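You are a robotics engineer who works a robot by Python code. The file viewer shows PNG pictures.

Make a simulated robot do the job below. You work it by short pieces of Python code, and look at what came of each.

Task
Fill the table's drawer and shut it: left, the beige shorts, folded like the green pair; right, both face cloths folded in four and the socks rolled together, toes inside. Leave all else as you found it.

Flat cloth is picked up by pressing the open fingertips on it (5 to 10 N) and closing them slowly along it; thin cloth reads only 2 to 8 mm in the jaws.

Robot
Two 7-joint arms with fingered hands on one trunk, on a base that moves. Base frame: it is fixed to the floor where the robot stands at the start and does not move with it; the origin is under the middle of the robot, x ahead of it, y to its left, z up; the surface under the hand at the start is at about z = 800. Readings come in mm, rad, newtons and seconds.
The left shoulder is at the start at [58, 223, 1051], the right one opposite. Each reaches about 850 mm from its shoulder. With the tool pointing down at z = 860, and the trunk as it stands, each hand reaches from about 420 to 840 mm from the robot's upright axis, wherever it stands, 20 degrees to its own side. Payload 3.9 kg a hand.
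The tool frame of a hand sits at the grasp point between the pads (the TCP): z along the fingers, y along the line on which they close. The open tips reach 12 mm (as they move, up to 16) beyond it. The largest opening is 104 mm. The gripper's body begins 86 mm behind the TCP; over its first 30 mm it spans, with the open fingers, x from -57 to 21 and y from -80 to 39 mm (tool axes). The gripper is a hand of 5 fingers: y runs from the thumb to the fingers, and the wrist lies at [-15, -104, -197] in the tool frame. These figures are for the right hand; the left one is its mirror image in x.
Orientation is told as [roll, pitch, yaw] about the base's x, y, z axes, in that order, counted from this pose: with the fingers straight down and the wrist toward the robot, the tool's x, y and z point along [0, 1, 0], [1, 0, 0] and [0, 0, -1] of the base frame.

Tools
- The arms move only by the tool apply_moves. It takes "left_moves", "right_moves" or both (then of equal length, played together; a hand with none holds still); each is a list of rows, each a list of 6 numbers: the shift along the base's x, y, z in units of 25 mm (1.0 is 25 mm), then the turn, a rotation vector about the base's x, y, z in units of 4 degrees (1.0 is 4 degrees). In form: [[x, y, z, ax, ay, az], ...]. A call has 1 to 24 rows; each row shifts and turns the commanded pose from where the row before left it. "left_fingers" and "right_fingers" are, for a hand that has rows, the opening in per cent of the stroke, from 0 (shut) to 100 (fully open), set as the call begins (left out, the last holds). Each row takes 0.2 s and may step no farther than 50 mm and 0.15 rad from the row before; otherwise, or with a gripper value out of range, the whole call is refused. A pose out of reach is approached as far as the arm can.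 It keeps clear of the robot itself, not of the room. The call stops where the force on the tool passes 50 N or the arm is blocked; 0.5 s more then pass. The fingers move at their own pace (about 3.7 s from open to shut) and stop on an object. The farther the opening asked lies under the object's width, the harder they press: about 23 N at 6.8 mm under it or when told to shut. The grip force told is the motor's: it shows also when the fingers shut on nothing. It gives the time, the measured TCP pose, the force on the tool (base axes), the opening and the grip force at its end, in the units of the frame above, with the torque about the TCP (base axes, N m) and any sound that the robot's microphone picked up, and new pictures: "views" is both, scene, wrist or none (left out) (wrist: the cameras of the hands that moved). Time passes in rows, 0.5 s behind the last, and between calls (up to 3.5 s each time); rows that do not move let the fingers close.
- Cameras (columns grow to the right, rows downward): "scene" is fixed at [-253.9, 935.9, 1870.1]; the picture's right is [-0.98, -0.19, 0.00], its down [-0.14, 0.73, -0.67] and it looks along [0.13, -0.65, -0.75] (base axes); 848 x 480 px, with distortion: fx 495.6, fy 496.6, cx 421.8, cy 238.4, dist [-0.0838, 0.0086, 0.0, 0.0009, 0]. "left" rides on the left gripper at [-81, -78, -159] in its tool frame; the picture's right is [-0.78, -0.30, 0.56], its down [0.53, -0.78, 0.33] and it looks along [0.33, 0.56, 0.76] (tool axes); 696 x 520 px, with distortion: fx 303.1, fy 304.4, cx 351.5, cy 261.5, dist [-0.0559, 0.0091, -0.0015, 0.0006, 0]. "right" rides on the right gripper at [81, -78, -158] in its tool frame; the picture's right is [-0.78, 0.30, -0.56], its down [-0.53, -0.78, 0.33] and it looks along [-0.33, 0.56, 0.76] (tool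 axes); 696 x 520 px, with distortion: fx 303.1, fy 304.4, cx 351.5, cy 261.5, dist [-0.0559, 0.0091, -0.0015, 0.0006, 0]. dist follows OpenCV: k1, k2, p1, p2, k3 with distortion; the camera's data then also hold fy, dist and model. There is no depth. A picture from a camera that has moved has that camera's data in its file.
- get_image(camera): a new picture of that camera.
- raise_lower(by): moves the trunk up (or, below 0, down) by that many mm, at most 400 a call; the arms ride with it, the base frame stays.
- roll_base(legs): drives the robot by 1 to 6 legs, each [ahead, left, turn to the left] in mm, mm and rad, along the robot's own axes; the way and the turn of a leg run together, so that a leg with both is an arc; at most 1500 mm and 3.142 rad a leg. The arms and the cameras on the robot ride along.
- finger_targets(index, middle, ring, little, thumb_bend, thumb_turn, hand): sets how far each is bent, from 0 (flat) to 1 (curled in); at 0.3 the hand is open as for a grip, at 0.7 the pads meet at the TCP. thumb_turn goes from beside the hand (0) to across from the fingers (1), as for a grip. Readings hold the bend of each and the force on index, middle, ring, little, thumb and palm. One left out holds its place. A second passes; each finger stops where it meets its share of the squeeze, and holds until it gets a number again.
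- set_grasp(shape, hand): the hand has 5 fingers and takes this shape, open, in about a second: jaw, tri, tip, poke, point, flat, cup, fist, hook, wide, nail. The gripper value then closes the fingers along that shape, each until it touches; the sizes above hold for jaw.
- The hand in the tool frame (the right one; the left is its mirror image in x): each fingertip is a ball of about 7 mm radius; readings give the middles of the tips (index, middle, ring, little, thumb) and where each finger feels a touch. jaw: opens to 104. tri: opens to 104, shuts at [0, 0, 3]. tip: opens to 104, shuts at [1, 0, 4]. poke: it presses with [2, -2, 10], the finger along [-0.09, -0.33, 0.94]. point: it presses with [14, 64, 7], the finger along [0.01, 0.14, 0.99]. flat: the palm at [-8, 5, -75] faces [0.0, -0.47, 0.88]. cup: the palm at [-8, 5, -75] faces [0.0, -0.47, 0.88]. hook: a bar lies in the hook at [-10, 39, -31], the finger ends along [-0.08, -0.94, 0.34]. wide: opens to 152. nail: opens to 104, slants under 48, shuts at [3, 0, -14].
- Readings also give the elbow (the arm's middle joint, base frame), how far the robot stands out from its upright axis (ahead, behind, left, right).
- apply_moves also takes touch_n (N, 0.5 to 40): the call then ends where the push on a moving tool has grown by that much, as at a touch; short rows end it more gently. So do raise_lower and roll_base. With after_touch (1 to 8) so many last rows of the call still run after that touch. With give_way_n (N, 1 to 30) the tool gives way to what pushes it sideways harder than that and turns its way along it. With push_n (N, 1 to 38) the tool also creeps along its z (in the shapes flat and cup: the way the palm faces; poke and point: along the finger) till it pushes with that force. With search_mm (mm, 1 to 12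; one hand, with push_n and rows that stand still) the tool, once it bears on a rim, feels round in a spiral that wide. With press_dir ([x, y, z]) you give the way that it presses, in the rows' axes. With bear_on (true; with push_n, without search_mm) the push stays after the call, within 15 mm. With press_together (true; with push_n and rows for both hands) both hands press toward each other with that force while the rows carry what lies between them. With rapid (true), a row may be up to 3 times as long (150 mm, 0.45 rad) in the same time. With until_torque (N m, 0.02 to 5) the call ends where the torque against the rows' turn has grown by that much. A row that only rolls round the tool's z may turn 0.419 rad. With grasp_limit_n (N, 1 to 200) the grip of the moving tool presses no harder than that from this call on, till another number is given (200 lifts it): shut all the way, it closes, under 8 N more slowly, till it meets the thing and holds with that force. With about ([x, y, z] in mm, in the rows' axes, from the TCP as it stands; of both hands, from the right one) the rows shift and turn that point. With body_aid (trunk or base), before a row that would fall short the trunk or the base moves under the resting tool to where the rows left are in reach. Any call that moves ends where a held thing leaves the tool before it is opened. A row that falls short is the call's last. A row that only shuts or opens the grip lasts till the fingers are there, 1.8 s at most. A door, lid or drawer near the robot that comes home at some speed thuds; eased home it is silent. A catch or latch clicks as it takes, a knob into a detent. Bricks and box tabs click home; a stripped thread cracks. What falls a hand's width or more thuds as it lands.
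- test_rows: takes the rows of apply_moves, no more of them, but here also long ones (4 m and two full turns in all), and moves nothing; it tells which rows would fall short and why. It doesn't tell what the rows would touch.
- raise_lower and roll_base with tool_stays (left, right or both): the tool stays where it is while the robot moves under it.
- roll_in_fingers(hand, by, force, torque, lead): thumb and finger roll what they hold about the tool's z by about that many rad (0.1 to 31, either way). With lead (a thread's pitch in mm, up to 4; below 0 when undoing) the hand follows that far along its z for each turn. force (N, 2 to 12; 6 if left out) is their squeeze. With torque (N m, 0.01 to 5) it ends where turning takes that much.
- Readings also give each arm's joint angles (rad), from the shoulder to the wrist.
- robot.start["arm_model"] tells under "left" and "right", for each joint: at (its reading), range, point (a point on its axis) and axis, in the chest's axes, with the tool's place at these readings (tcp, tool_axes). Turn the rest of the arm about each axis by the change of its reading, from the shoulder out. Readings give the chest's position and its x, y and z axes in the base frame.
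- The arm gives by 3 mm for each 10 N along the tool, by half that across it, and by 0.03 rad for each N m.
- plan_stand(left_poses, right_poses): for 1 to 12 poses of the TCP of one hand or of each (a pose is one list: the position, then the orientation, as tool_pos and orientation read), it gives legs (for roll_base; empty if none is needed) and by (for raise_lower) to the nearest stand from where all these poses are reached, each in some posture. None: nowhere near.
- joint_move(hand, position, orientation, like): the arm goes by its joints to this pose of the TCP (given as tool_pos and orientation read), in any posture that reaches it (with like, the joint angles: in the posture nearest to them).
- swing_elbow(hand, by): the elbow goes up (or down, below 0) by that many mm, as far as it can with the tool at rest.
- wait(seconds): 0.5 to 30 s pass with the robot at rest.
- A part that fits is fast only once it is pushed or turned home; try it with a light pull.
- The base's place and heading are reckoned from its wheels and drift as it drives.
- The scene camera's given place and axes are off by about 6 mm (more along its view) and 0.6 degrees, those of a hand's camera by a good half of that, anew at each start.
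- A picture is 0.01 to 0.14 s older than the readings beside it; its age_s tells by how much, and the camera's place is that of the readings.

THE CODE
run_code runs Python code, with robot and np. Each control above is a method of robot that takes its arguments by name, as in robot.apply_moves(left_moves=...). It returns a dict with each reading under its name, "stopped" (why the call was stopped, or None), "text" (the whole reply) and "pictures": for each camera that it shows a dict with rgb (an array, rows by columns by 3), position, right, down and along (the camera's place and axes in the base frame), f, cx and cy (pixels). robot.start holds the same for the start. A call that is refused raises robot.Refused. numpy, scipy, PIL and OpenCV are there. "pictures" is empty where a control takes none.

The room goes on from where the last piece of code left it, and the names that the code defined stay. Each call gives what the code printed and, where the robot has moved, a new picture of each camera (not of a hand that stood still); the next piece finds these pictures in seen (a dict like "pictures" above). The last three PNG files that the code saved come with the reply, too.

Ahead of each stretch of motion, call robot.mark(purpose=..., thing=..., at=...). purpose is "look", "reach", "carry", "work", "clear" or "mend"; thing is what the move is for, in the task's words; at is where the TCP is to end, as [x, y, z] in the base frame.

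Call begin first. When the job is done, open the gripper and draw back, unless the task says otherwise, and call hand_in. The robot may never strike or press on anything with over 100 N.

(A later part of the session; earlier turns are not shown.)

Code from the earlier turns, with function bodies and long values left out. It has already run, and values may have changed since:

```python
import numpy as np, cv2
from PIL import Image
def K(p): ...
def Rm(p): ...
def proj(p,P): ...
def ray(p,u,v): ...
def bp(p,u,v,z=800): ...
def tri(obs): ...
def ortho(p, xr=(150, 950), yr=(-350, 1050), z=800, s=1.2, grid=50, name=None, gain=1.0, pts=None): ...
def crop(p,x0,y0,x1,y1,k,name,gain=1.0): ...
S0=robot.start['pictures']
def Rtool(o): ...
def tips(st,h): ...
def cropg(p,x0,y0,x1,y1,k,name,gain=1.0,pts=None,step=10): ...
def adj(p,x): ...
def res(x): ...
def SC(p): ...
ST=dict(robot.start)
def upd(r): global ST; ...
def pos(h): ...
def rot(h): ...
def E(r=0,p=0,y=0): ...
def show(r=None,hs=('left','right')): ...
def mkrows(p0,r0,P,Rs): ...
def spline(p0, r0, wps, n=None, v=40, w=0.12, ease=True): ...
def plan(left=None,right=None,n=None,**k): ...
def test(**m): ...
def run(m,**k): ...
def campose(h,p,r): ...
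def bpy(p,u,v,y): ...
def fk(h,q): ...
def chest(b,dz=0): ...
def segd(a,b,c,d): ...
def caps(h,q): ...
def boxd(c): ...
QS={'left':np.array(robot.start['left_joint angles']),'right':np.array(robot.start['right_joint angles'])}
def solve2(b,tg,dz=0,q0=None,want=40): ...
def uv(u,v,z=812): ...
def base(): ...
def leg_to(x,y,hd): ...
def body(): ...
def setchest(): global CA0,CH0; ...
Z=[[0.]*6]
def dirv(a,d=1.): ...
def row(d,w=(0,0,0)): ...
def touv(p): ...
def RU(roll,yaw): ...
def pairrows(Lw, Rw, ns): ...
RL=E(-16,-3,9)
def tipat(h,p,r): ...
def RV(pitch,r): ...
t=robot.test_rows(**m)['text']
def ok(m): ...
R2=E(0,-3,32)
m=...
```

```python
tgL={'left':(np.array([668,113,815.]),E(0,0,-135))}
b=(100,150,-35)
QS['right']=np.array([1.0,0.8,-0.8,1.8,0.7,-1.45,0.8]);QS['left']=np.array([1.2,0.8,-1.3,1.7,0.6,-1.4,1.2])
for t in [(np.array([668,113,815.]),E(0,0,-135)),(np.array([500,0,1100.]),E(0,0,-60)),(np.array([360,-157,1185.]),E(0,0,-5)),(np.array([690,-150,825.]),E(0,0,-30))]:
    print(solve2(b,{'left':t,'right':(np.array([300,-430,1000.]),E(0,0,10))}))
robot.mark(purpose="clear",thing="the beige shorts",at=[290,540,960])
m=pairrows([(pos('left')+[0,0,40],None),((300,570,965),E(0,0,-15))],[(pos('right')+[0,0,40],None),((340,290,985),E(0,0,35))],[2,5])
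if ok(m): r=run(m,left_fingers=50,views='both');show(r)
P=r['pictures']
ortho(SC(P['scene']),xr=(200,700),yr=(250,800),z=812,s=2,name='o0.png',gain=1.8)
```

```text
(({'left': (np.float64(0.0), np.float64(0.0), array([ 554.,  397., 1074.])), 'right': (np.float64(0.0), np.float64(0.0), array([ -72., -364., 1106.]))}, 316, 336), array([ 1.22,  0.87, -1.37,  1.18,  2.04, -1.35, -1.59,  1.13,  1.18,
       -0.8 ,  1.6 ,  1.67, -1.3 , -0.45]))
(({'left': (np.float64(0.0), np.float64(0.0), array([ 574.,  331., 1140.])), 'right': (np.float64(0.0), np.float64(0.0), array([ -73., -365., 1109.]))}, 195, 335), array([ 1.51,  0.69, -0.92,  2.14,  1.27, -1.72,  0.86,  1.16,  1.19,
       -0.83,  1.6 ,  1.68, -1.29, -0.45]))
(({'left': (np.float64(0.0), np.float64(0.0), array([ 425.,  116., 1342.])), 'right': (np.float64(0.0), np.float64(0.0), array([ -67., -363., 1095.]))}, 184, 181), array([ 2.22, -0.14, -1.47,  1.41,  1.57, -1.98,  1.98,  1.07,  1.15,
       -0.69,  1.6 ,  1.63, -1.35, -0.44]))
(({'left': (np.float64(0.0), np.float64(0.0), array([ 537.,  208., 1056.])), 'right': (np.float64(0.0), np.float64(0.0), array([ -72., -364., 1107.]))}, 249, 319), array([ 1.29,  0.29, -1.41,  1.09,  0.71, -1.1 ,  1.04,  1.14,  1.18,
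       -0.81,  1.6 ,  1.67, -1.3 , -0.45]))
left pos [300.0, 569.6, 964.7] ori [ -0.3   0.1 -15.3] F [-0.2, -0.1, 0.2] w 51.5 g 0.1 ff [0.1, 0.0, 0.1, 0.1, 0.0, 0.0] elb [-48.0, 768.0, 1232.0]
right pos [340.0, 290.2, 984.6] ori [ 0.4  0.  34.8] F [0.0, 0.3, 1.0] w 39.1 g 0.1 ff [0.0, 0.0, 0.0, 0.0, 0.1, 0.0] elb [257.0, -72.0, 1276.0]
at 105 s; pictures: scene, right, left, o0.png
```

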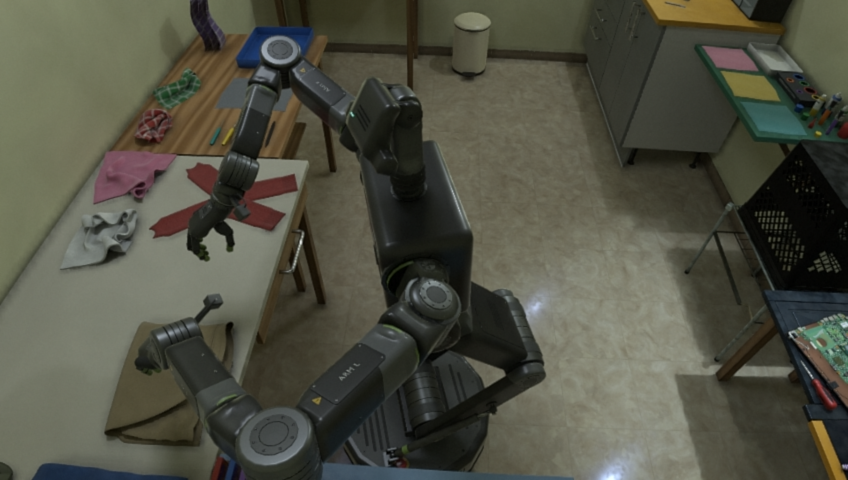

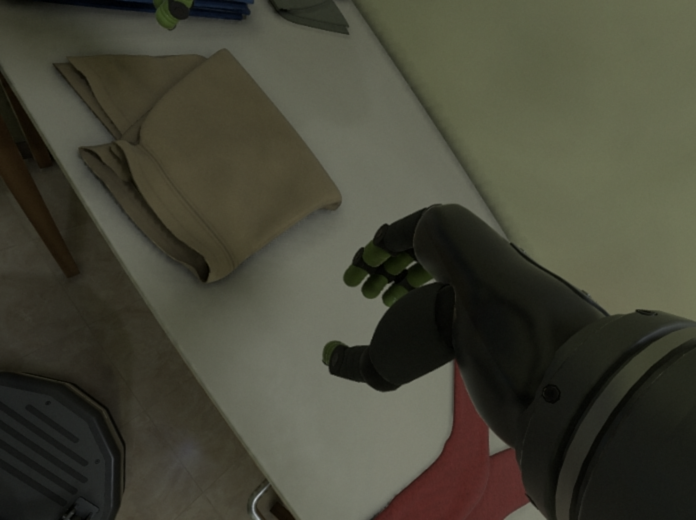

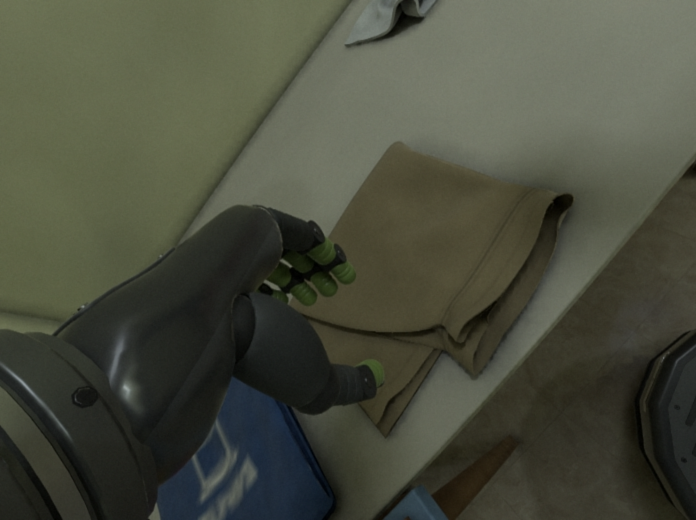

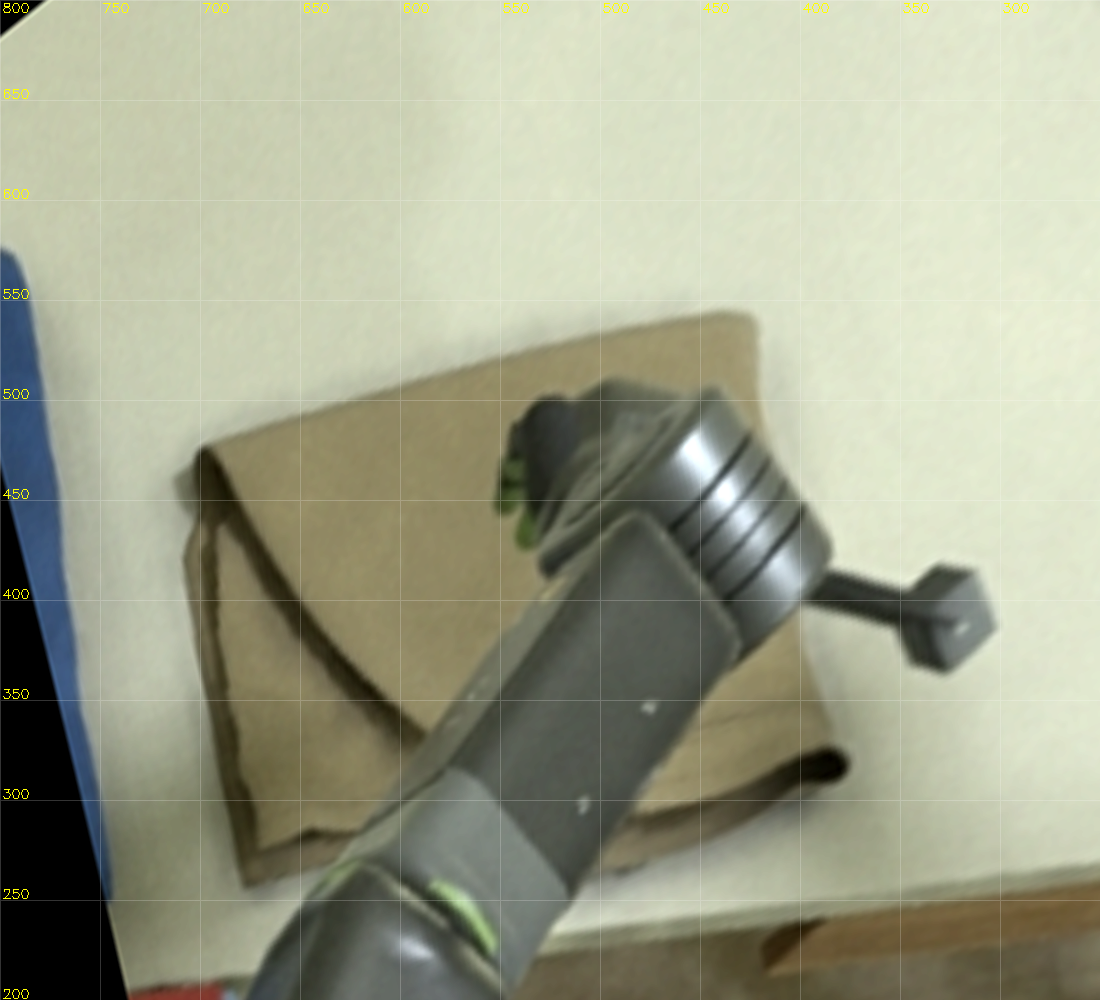

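```python
robot.mark(purpose="reach",thing="the socks",at=[300,-430,1000])
try:
    r=upd(robot.joint_move(hand='right',position=[463,115,1010],orientation=[0,0,float(np.radians(67))],like=[1.13,1.18,-0.8,1.6,1.67,-1.3,-0.45]));show(r);print(ST['right_joint angles'])
    r=upd(robot.roll_base(legs=[leg_to(100,150,-35)]));show(r);body()
except robot.Refused as e: print('refused',e)
```

```text
left pos [300.5, 568.5, 964.8] ori [ -0.3   0.1 -15.2] F [-0.1, 0.1, 0.3] w 51.5 g 0.1 ff [0.1, 0.1, 0.1, 0.0, 0.0, 0.0] elb [-48.0, 768.0, 1232.0]
right pos [463.0, 115.0, 1010.4] ori [ 0.1 -0.1 67.2] F [-0.6, 0.5, 0.2] w 39.1 g 0.0 ff [0.1, 0.0, 0.0, 0.1, 0.0, 0.0] elb [211.0, -165.0, 1110.0]
[1.136, 1.192, -0.777, 1.648, 1.677, -1.323, -0.417]
left pos [581.2, -49.5, 965.2] ori [ -0.2   0.  -72.9] F [0.1, -0.2, 0.4] w 51.5 g 0.1 ff [0.1, 0.0, 0.0, 0.0, 0.0, 0.0] elb [564.0, 351.0, 1232.0]
right pos [284.8, -429.5, 1011.0] ori [ 0.  -0.1  9.5] F [0.2, 0.8, 0.2] w 39.1 g 0.1 ff [0.0, 0.1, 0.0, 0.0, 0.0, 0.1] elb [-87.0, -367.0, 1110.0]
base [95.9, 143.5, -0.624] chest [84.5, 152.6, 1160.8] [[0.8111, -0.5827, -0.0505], [0.5835, 0.8121, 0.0003], [0.0409, -0.0297, 0.9987]] travel [-276.0, 116.0] out [580.0, 380.0, 520.0, 590.0]
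at 114 s; pictures: scene, right, left
```

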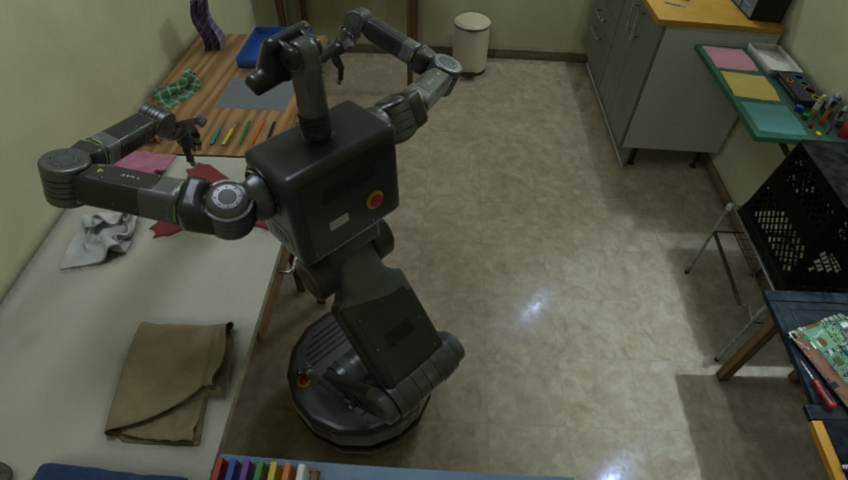

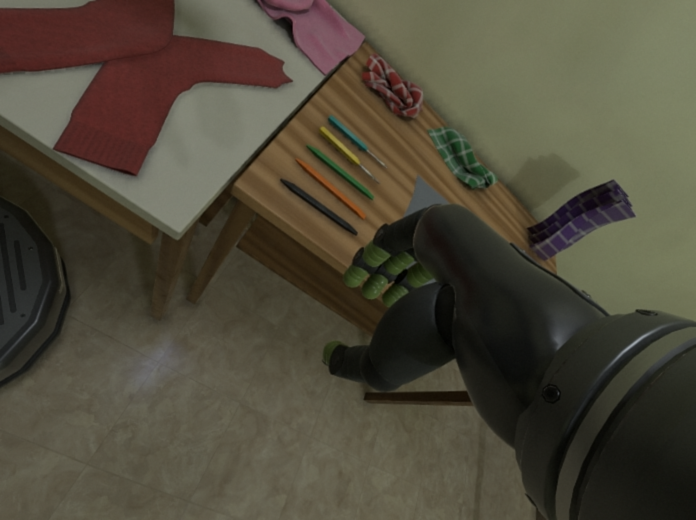

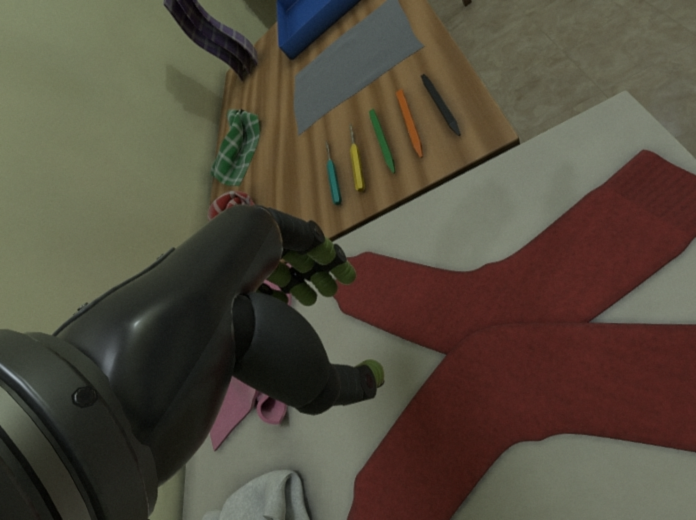

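```python
P=dict(seen)
ortho(P['left'],xr=(280,800),yr=(-300,220),z=804,s=1.8,name='o1.png',gain=1.6)
ortho(P['right'],xr=(280,800),yr=(-300,220),z=804,s=1.8,name='o2.png',gain=1.6)
ortho(SC(S0['scene']),xr=(280,800),yr=(-300,220),z=804,s=1.8,name='o0.png',gain=1.4)
```

```text
at 114 s; pictures: o1.png, o2.png, o0.png
```

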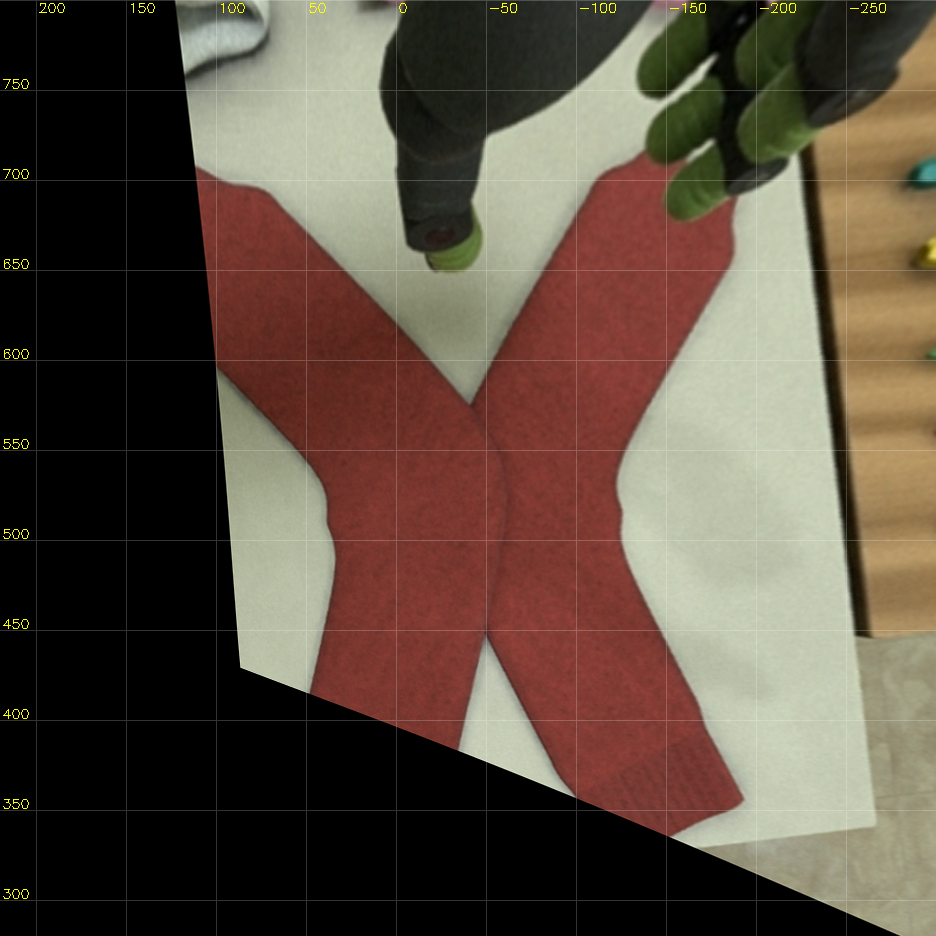

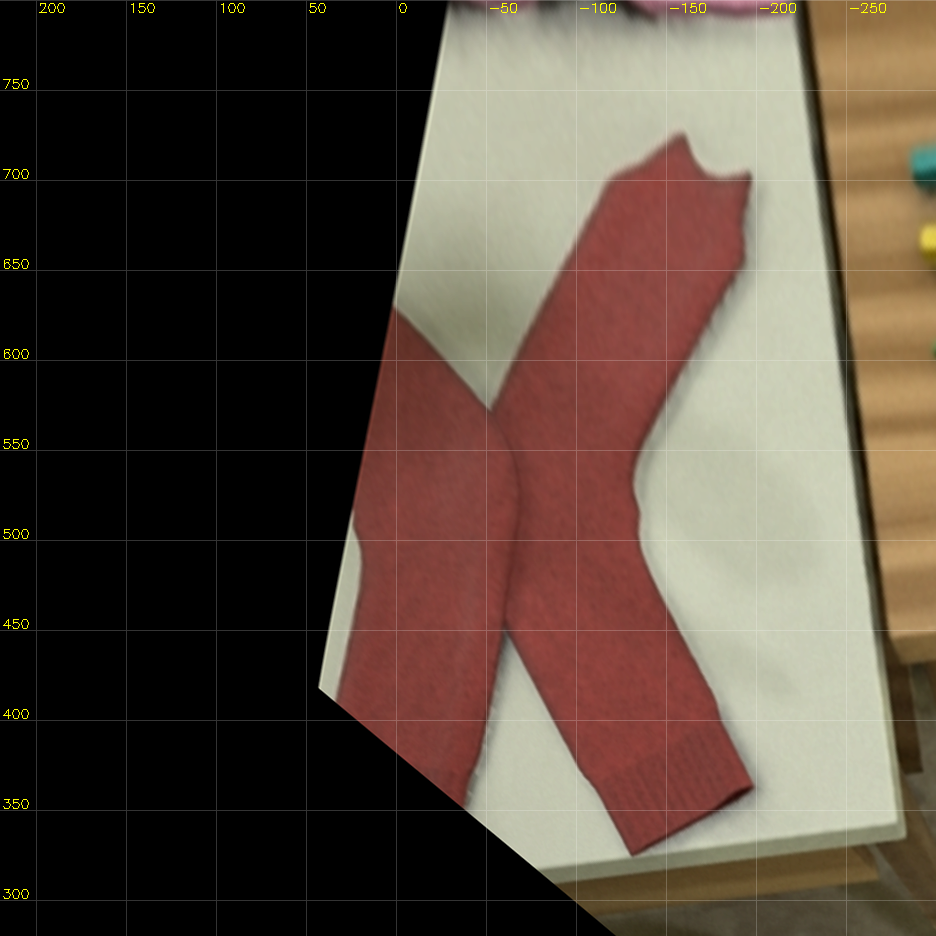

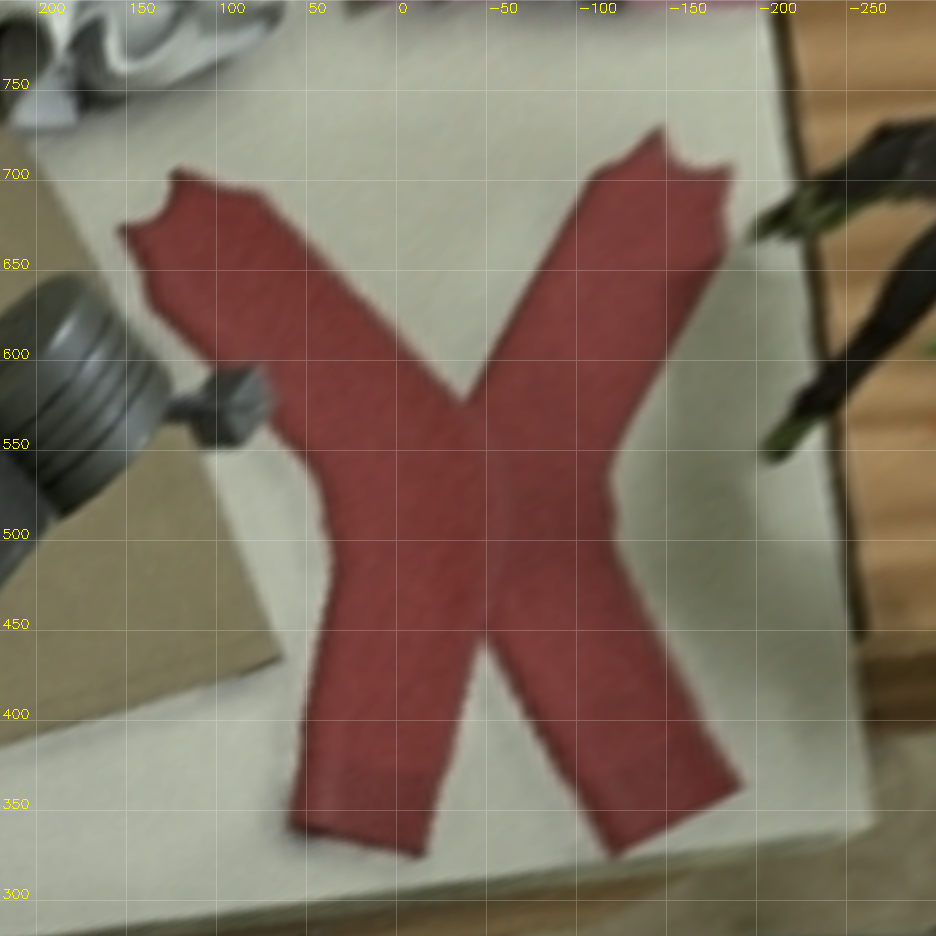

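```python
def pinch(hs,shift={},n=10,push=7,views='wrist',fing=0,settle=5,down=0):
    kw={h+'_moves':[row((0,0,-down/2))]*2*(down>0)+Z*settle for h in hs}
    r=upd(robot.apply_moves(**kw,push_n=push,press_dir=[0,0,-1]));show(r,hs)
    kw={h+'_moves':Z+[row(np.array(shift.get(h,(0,0,0)),float)/n)]*n+Z*3 for h in hs}
    kw.update({h+'_fingers':fing for h in hs})
    r=upd(robot.apply_moves(**kw,push_n=push,press_dir=[0,0,-1],views=views));show(r,hs)
    return r
robot.mark(purpose="reach",thing="the socks",at=[650,104,813])
m=plan(left=[((640,85,880),E(0,0,-125)),((650,104,822),E(0,0,-135))],v=35)
if ok(m):
    r=run(m,views='wrist');show(r,['left'])
    ortho(r['pictures']['left'],xr=(500,800),yr=(-80,220),z=804,s=2.5,name='o1.png',gain=1.6,pts=tips(ST,'left'))
```

```text
left pos [650.2, 103.6, 821.6] ori [-1.000e-01  0.000e+00 -1.348e+02] F [0.0, 0.1, 0.3] w 51.5 g 0.0 ff [0.0, 0.1, 0.0, 0.0, 0.0, 0.0] elb [562.0, 395.0, 1123.0]
at 116 s; pictures: scene, left, o1.png
```

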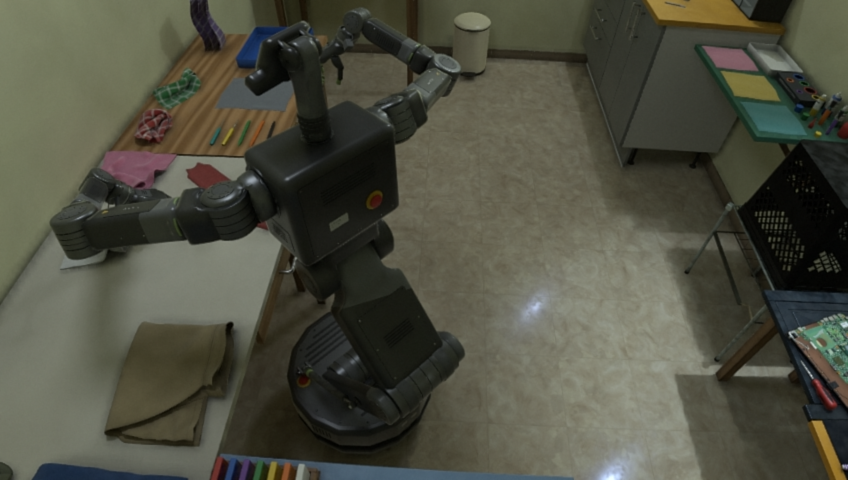

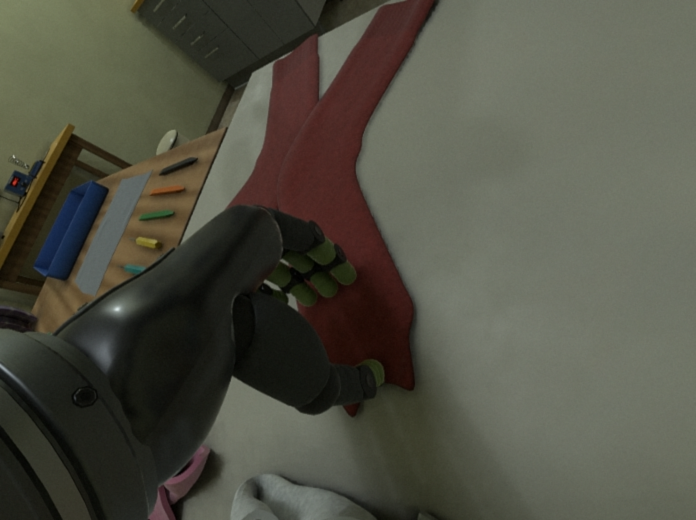

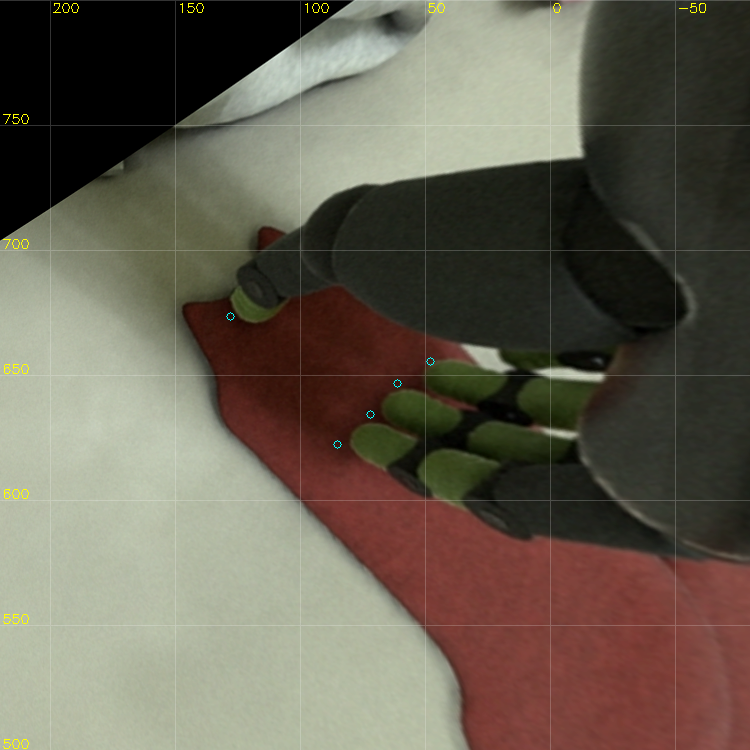

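```python
r=pinch(['left'],{'left':dirv(-135,20)})
robot.mark(purpose="carry",thing="the socks",at=[385,-135,1165])
m=plan(left=[((612,68,880),E(0,0,-130)),((520,0,1040),E(0,0,-80)),((440,-70,1150),E(0,0,-30)),((385,-135,1165),E(0,0,-5))],v=35,w=.12)
if ok(m):
    r=run(m,views='both');show(r)
    PR=robot.get_image('right')['pictures']['right'];Image.fromarray(np.clip(PR['rgb']*1.6,0,255).astype(np.uint8)).save('c0.png')
```

```text
left pos [650.2, 103.0, 812.6] ori [   0.    -0.2 -134.8] F [-0.4, 1.6, 9.0] w 51.5 g 0.0 ff [0.1, 0.2, 0.0, 0.0, 0.1, 0.0] elb [562.0, 393.0, 1117.0]
left pos [637.1, 88.4, 813.5] ori [ 1.000e-01  1.000e-01 -1.346e+02] F [1.0, 0.1, 6.4] w 0.0 g 22.8 ff [0.0, 0.0, 0.0, 0.1, 0.0, 0.0] elb [563.0, 390.0, 1117.0]
left pos [384.6, -133.6, 1161.7] ori [ 0.   0.  -5.6] F [-0.2, -0.1, 0.0] w 0.0 g 23.4 ff [0.1, 0.0, 0.0, 0.1, 0.0, 0.0] elb [412.0, 166.0, 1402.0]
right pos [284.9, -430.6, 1010.2] ori [ 0.1 -0.1  9.5] F [0.3, 0.6, 0.2] w 39.1 g 0.2 ff [0.0, 0.0, 0.0, 0.0, 0.1, 0.1] elb [-86.0, -367.0, 1108.0]
Traceback (most recent call last):
  File "code46", line 7, in <module>
    PR=robot.get_image('right')['pictures']['right'];Image.fromarray(np.clip(PR['rgb']*1.6,0,255).astype(np.uint8)).save('c0.png')
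       ~~~~~~~~~~~~~~~^^^^^^^^^
TypeError: Robot.__getattr__.<locals>.call() takes 0 positional arguments but 1 was given
at 127 s; pictures: scene, left
```

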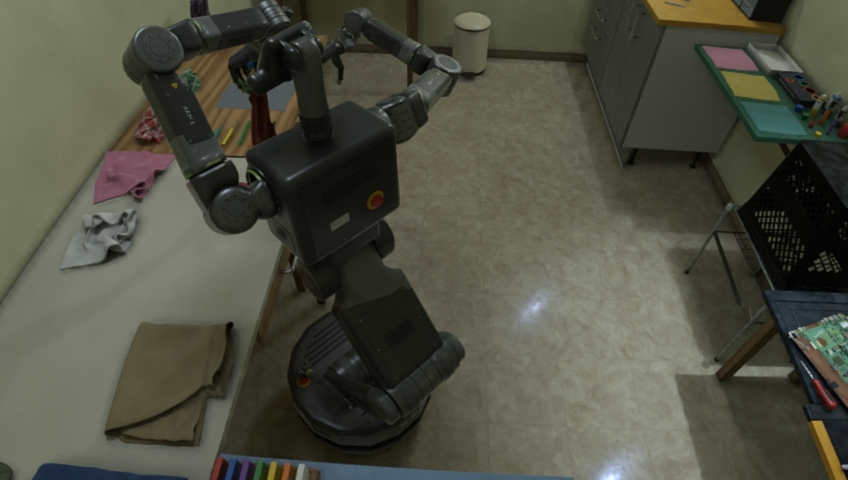

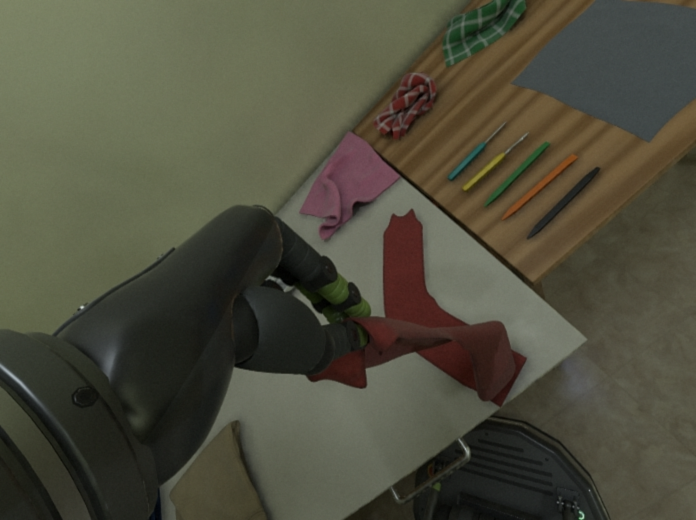

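```python
def img(c): return robot.get_image(camera=c)['pictures'][c]
PL=seen['left'];PR=img('right')
crop(PR,0,0,400,300,3,'c0.png',1.8);cropg(PL,290,190,560,430,4,'c1.png',1.8,step=20)
```

```text
at 128 s; pictures: c0.png, c1.png
```

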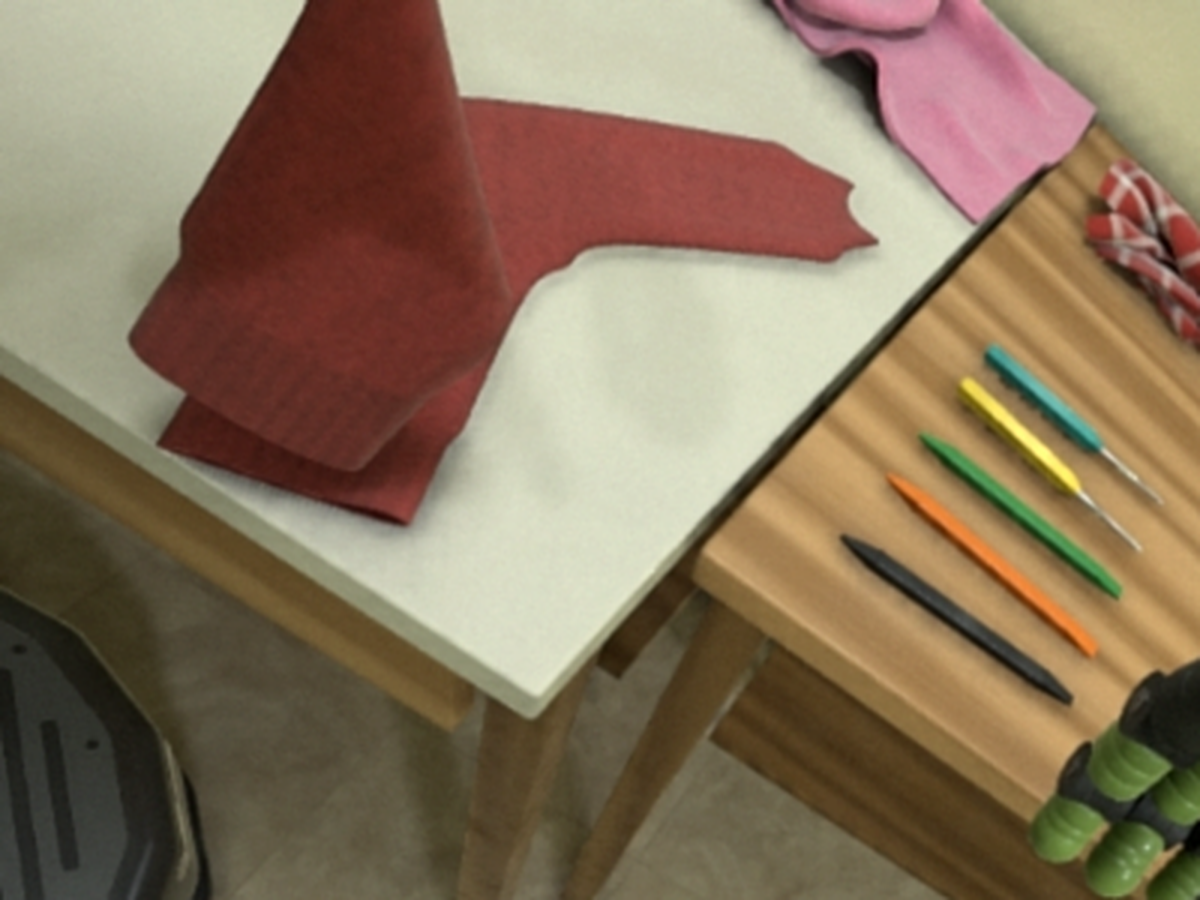

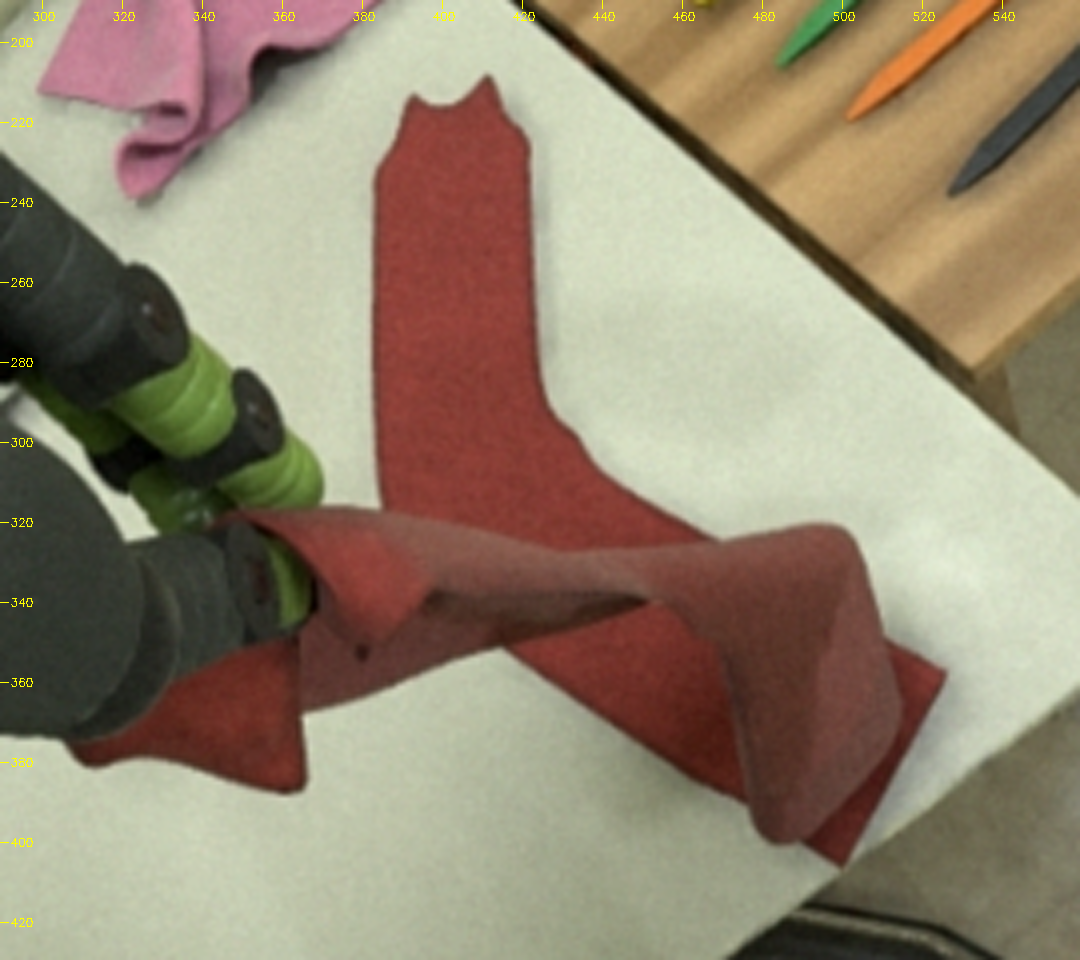

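```python
print(tri([(PR,43,113),(PL,486,399)]),tri([(PR,118,156),(PL,514,368)]),tri([(PR,170,100),(PL,498,322)]))
print('lower cuff',tri([(PR,53,147),(PL,500,405)]),tri([(PR,136,175),(PL,525,358)]),tri([(PR,292,80),(PL,412,208)]),tri([(PR,284,62),(PL,393,213)]))
ortho(PL,xr=(280,800),yr=(-300,50),z=804,s=1.8,name='o1.png',gain=1.6)
```

```text
(array([ 334.87750806, -114.48882005,  832.53455834]), [0.8035034052357972, 0.8035034052359579]) (array([ 356.8625481 , -172.72987562,  814.0743528 ]), [6.049577879523022, 6.0495778795230155]) (array([ 400.75037643, -195.3571681 ,  898.83444483]), [3.845801692044852, 3.845801692044811])
lower cuff (array([ 324.98903693, -122.66118716,  795.78771597]), [4.769269496359085, 4.769269496359033]) (array([ 362.28189392, -192.54543811,  795.99804227]), [5.509251683836886, 5.5092516838367676]) (array([ 709.68349767, -193.15766175,  798.05598384]), [1.3116915951989787, 1.3116915951989665]) (array([ 736.83913865, -154.67689521,  793.71506253]), [1.977127649085468, 1.977127649085494])
at 128 s; pictures: o1.png
```

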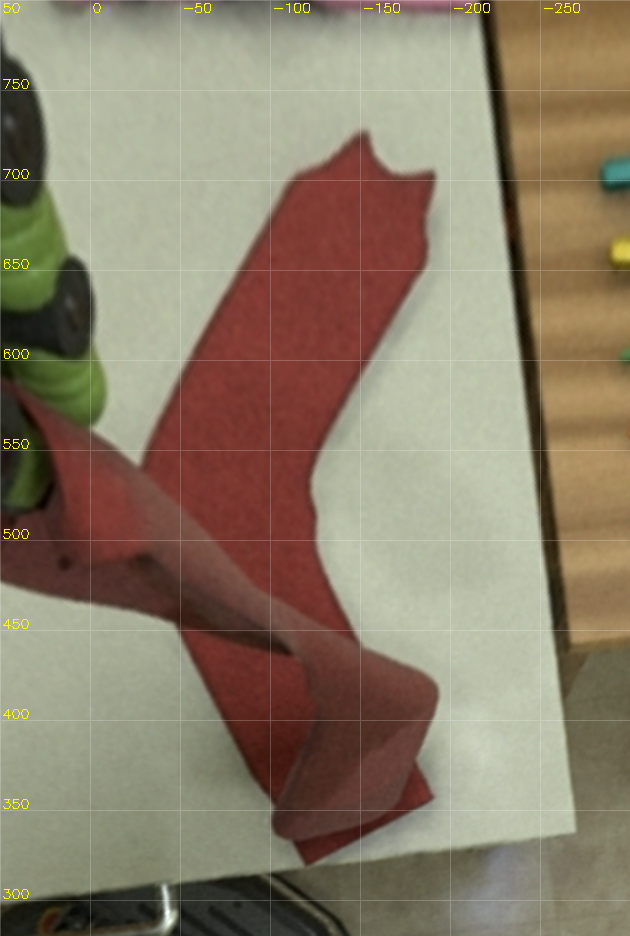

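```python
robot.mark(purpose="carry",thing="the socks",at=[642,-126,828])
m=plan(left=[((381,-148,1135),E(0,0,-2)),((400,-140,1095),E(0,0,2)),((455,-115,1030),E(0,0,0)),((525,-97,960),E(0,0,-15))],v=22)
if ok(m):
    r=run(m,views='wrist');show(r,['left'])
    PR=img('right');ortho(PR,xr=(280,800),yr=(-300,50),z=805,s=1.8,name='o2.png',gain=1.6);crop(PR,0,0,400,300,2.5,'c0.png',1.8)
```

```text
left pos [525.0, -95.8, 959.4] ori [ -0.2   0.1 -14.9] F [-0.4, -0.1, 0.1] w 0.0 g 22.6 ff [0.1, 0.0, 0.1, 0.0, 0.1, 0.1] elb [541.0, 210.0, 1263.0]
at 131 s; pictures: scene, left, o2.png, c0.png
```

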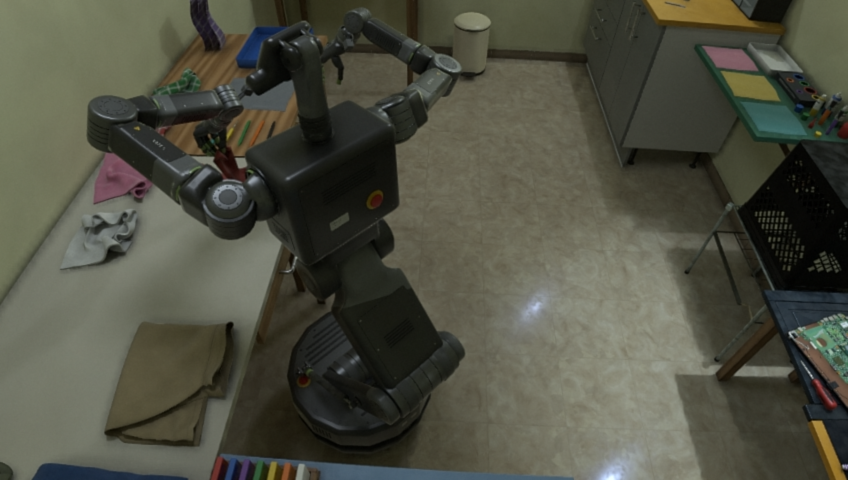

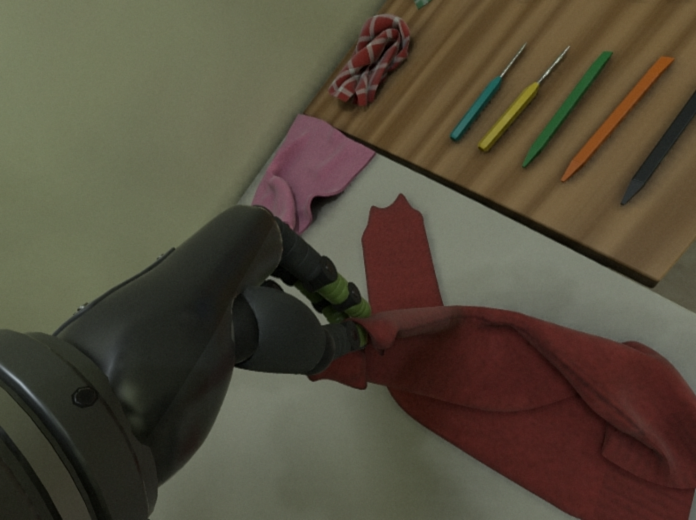

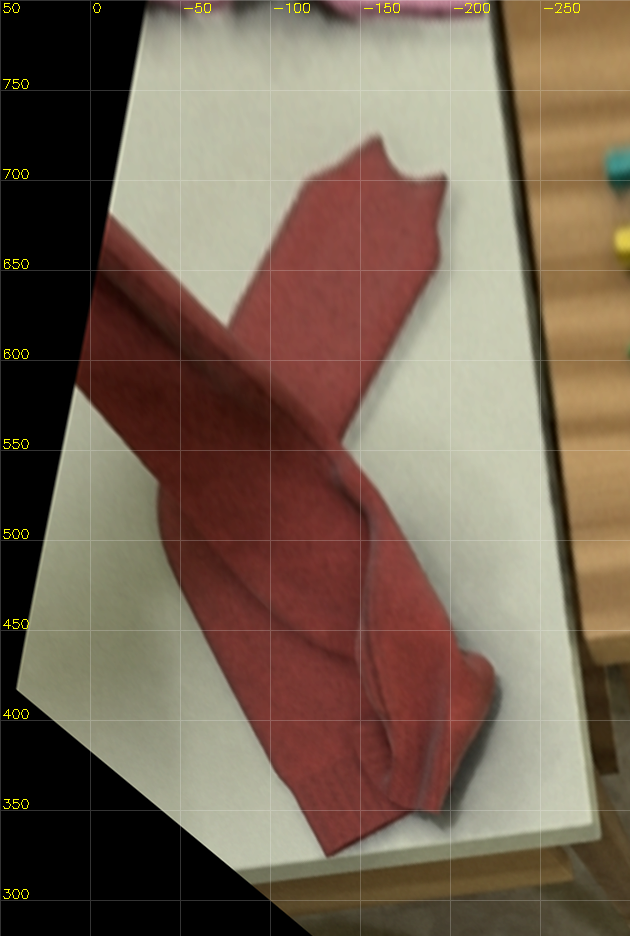

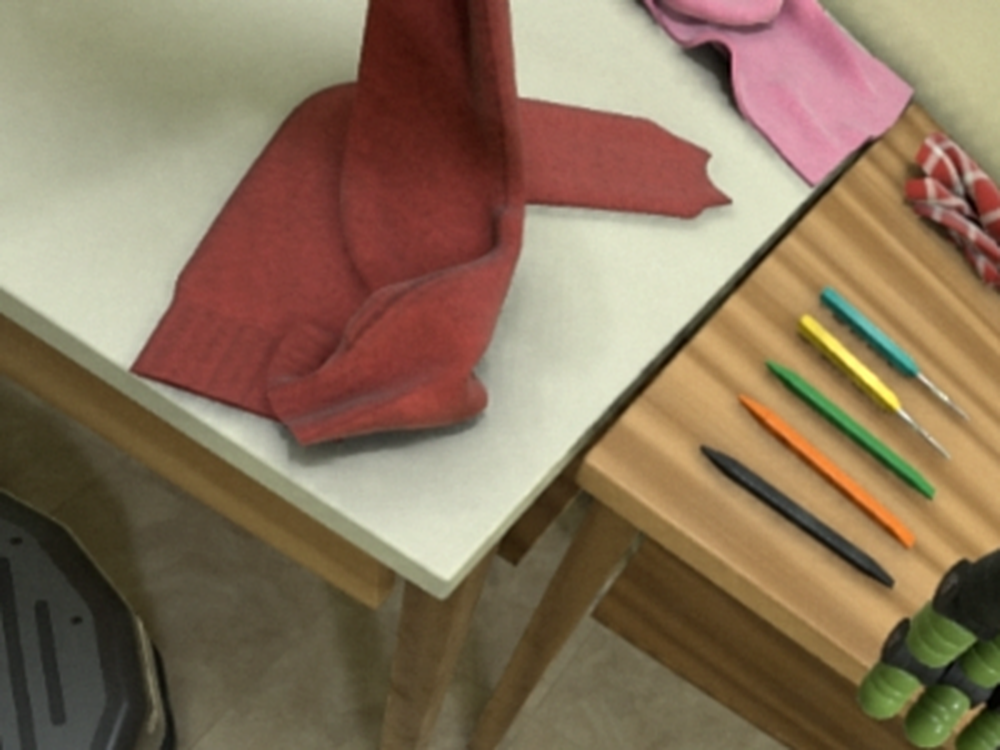

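```python
m=plan(left=[((590,-100,895),E(0,0,-25)),((648,-127,832),E(0,-5,-30))],v=22)
if ok(m):
    r=run(m,views='wrist');show(r,['left'])
    PR=img('right');ortho(PR,xr=(280,800),yr=(-300,50),z=806,s=1.8,name='o2.png',gain=1.6);crop(PR,0,0,330,220,3.5,'c0.png',1.8)
```

```text
left pos [648.2, -127.4, 832.4] ori [  0.2  -5.1 -29.9] F [-0.1, -0.1, 0.4] w 0.0 g 23.6 ff [0.1, 0.0, 0.0, 0.0, 0.0, 0.0] elb [559.0, 210.0, 1173.0]
at 134 s; pictures: scene, left, o2.png, c0.png
```

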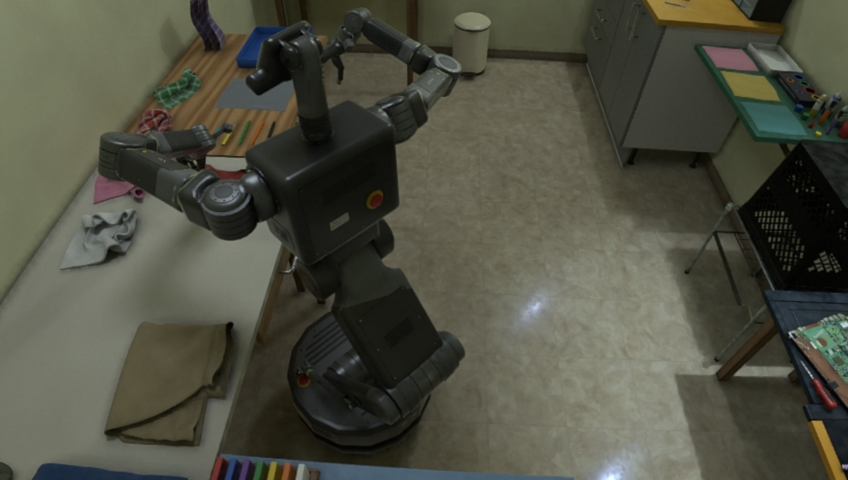

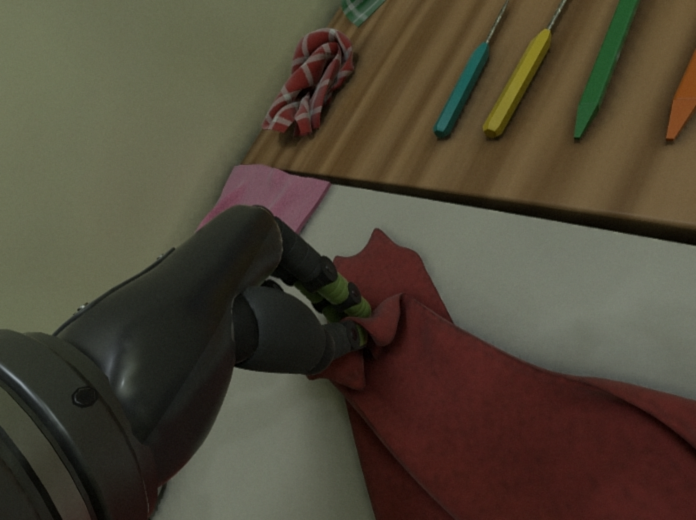

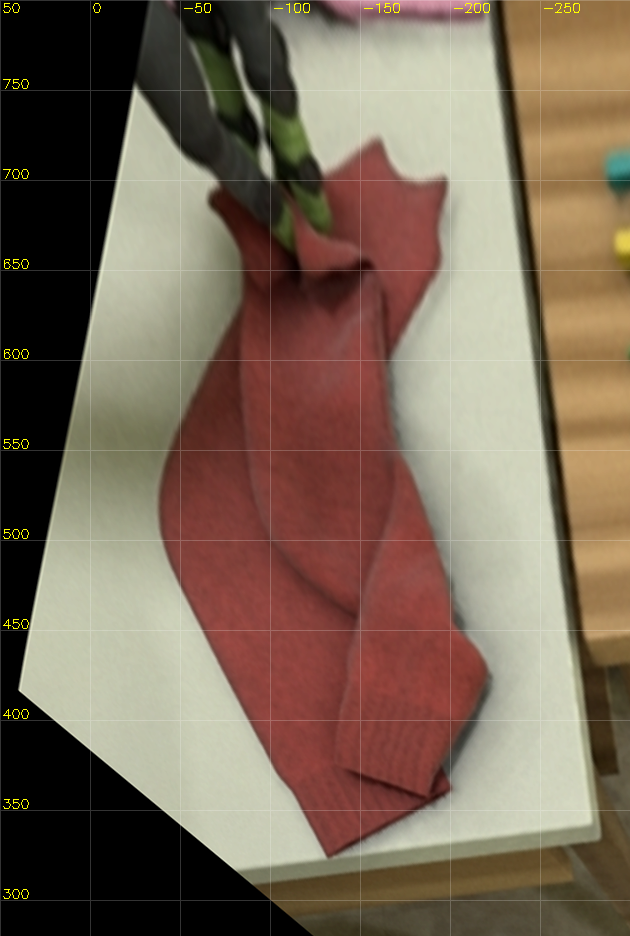

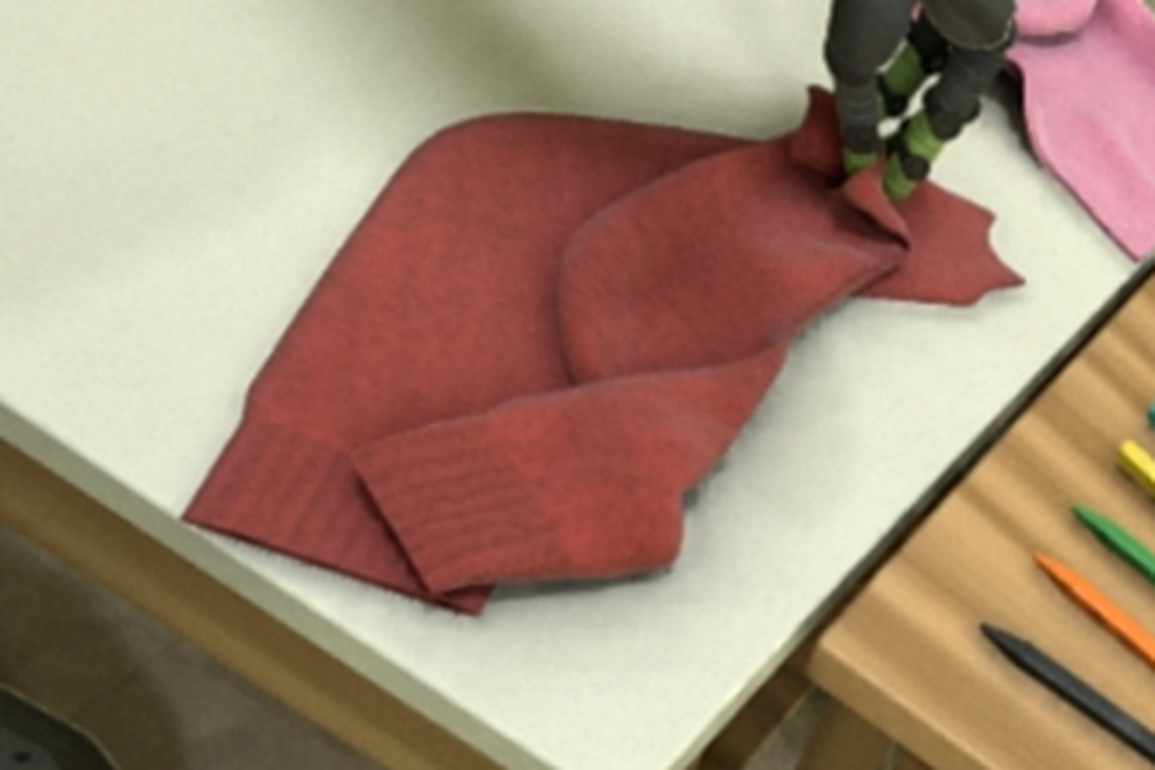

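```python
robot.mark(purpose="mend",thing="the socks",at=[397,-168,818])
p=pos('left')
m=pairrows([(p+[0,0,2],E(0,0,-30)),(p+[-5,0,60],E(0,0,-28)),((480,-160,900),E(0,0,-22)),((398,-170,860),E(0,0,-20))],None,[4,3,5,3])
if ok(m):
    r=run(m,left_fingers=50,views='wrist');show(r,['left'])
    PL=r['pictures']['left'];PR=img('right')
    ortho(PL,xr=(280,800),yr=(-300,50),z=810,s=1.8,name='o1.png',gain=1.6,pts=tips(ST,'left'))
    ortho(PR,xr=(280,800),yr=(-300,50),z=810,s=1.8,name='o2.png',gain=1.6,pts=tips(ST,'left'))
```

```text
left pos [397.5, -169.2, 859.7] ori [ -0.1  -0.1 -20.2] F [-0.4, -0.1, 0.4] w 51.5 g 0.2 ff [0.1, 0.0, 0.0, 0.0, 0.1, 0.1] elb [491.0, 93.0, 1174.0]
at 137 s; pictures: scene, left, o1.png, o2.png
```

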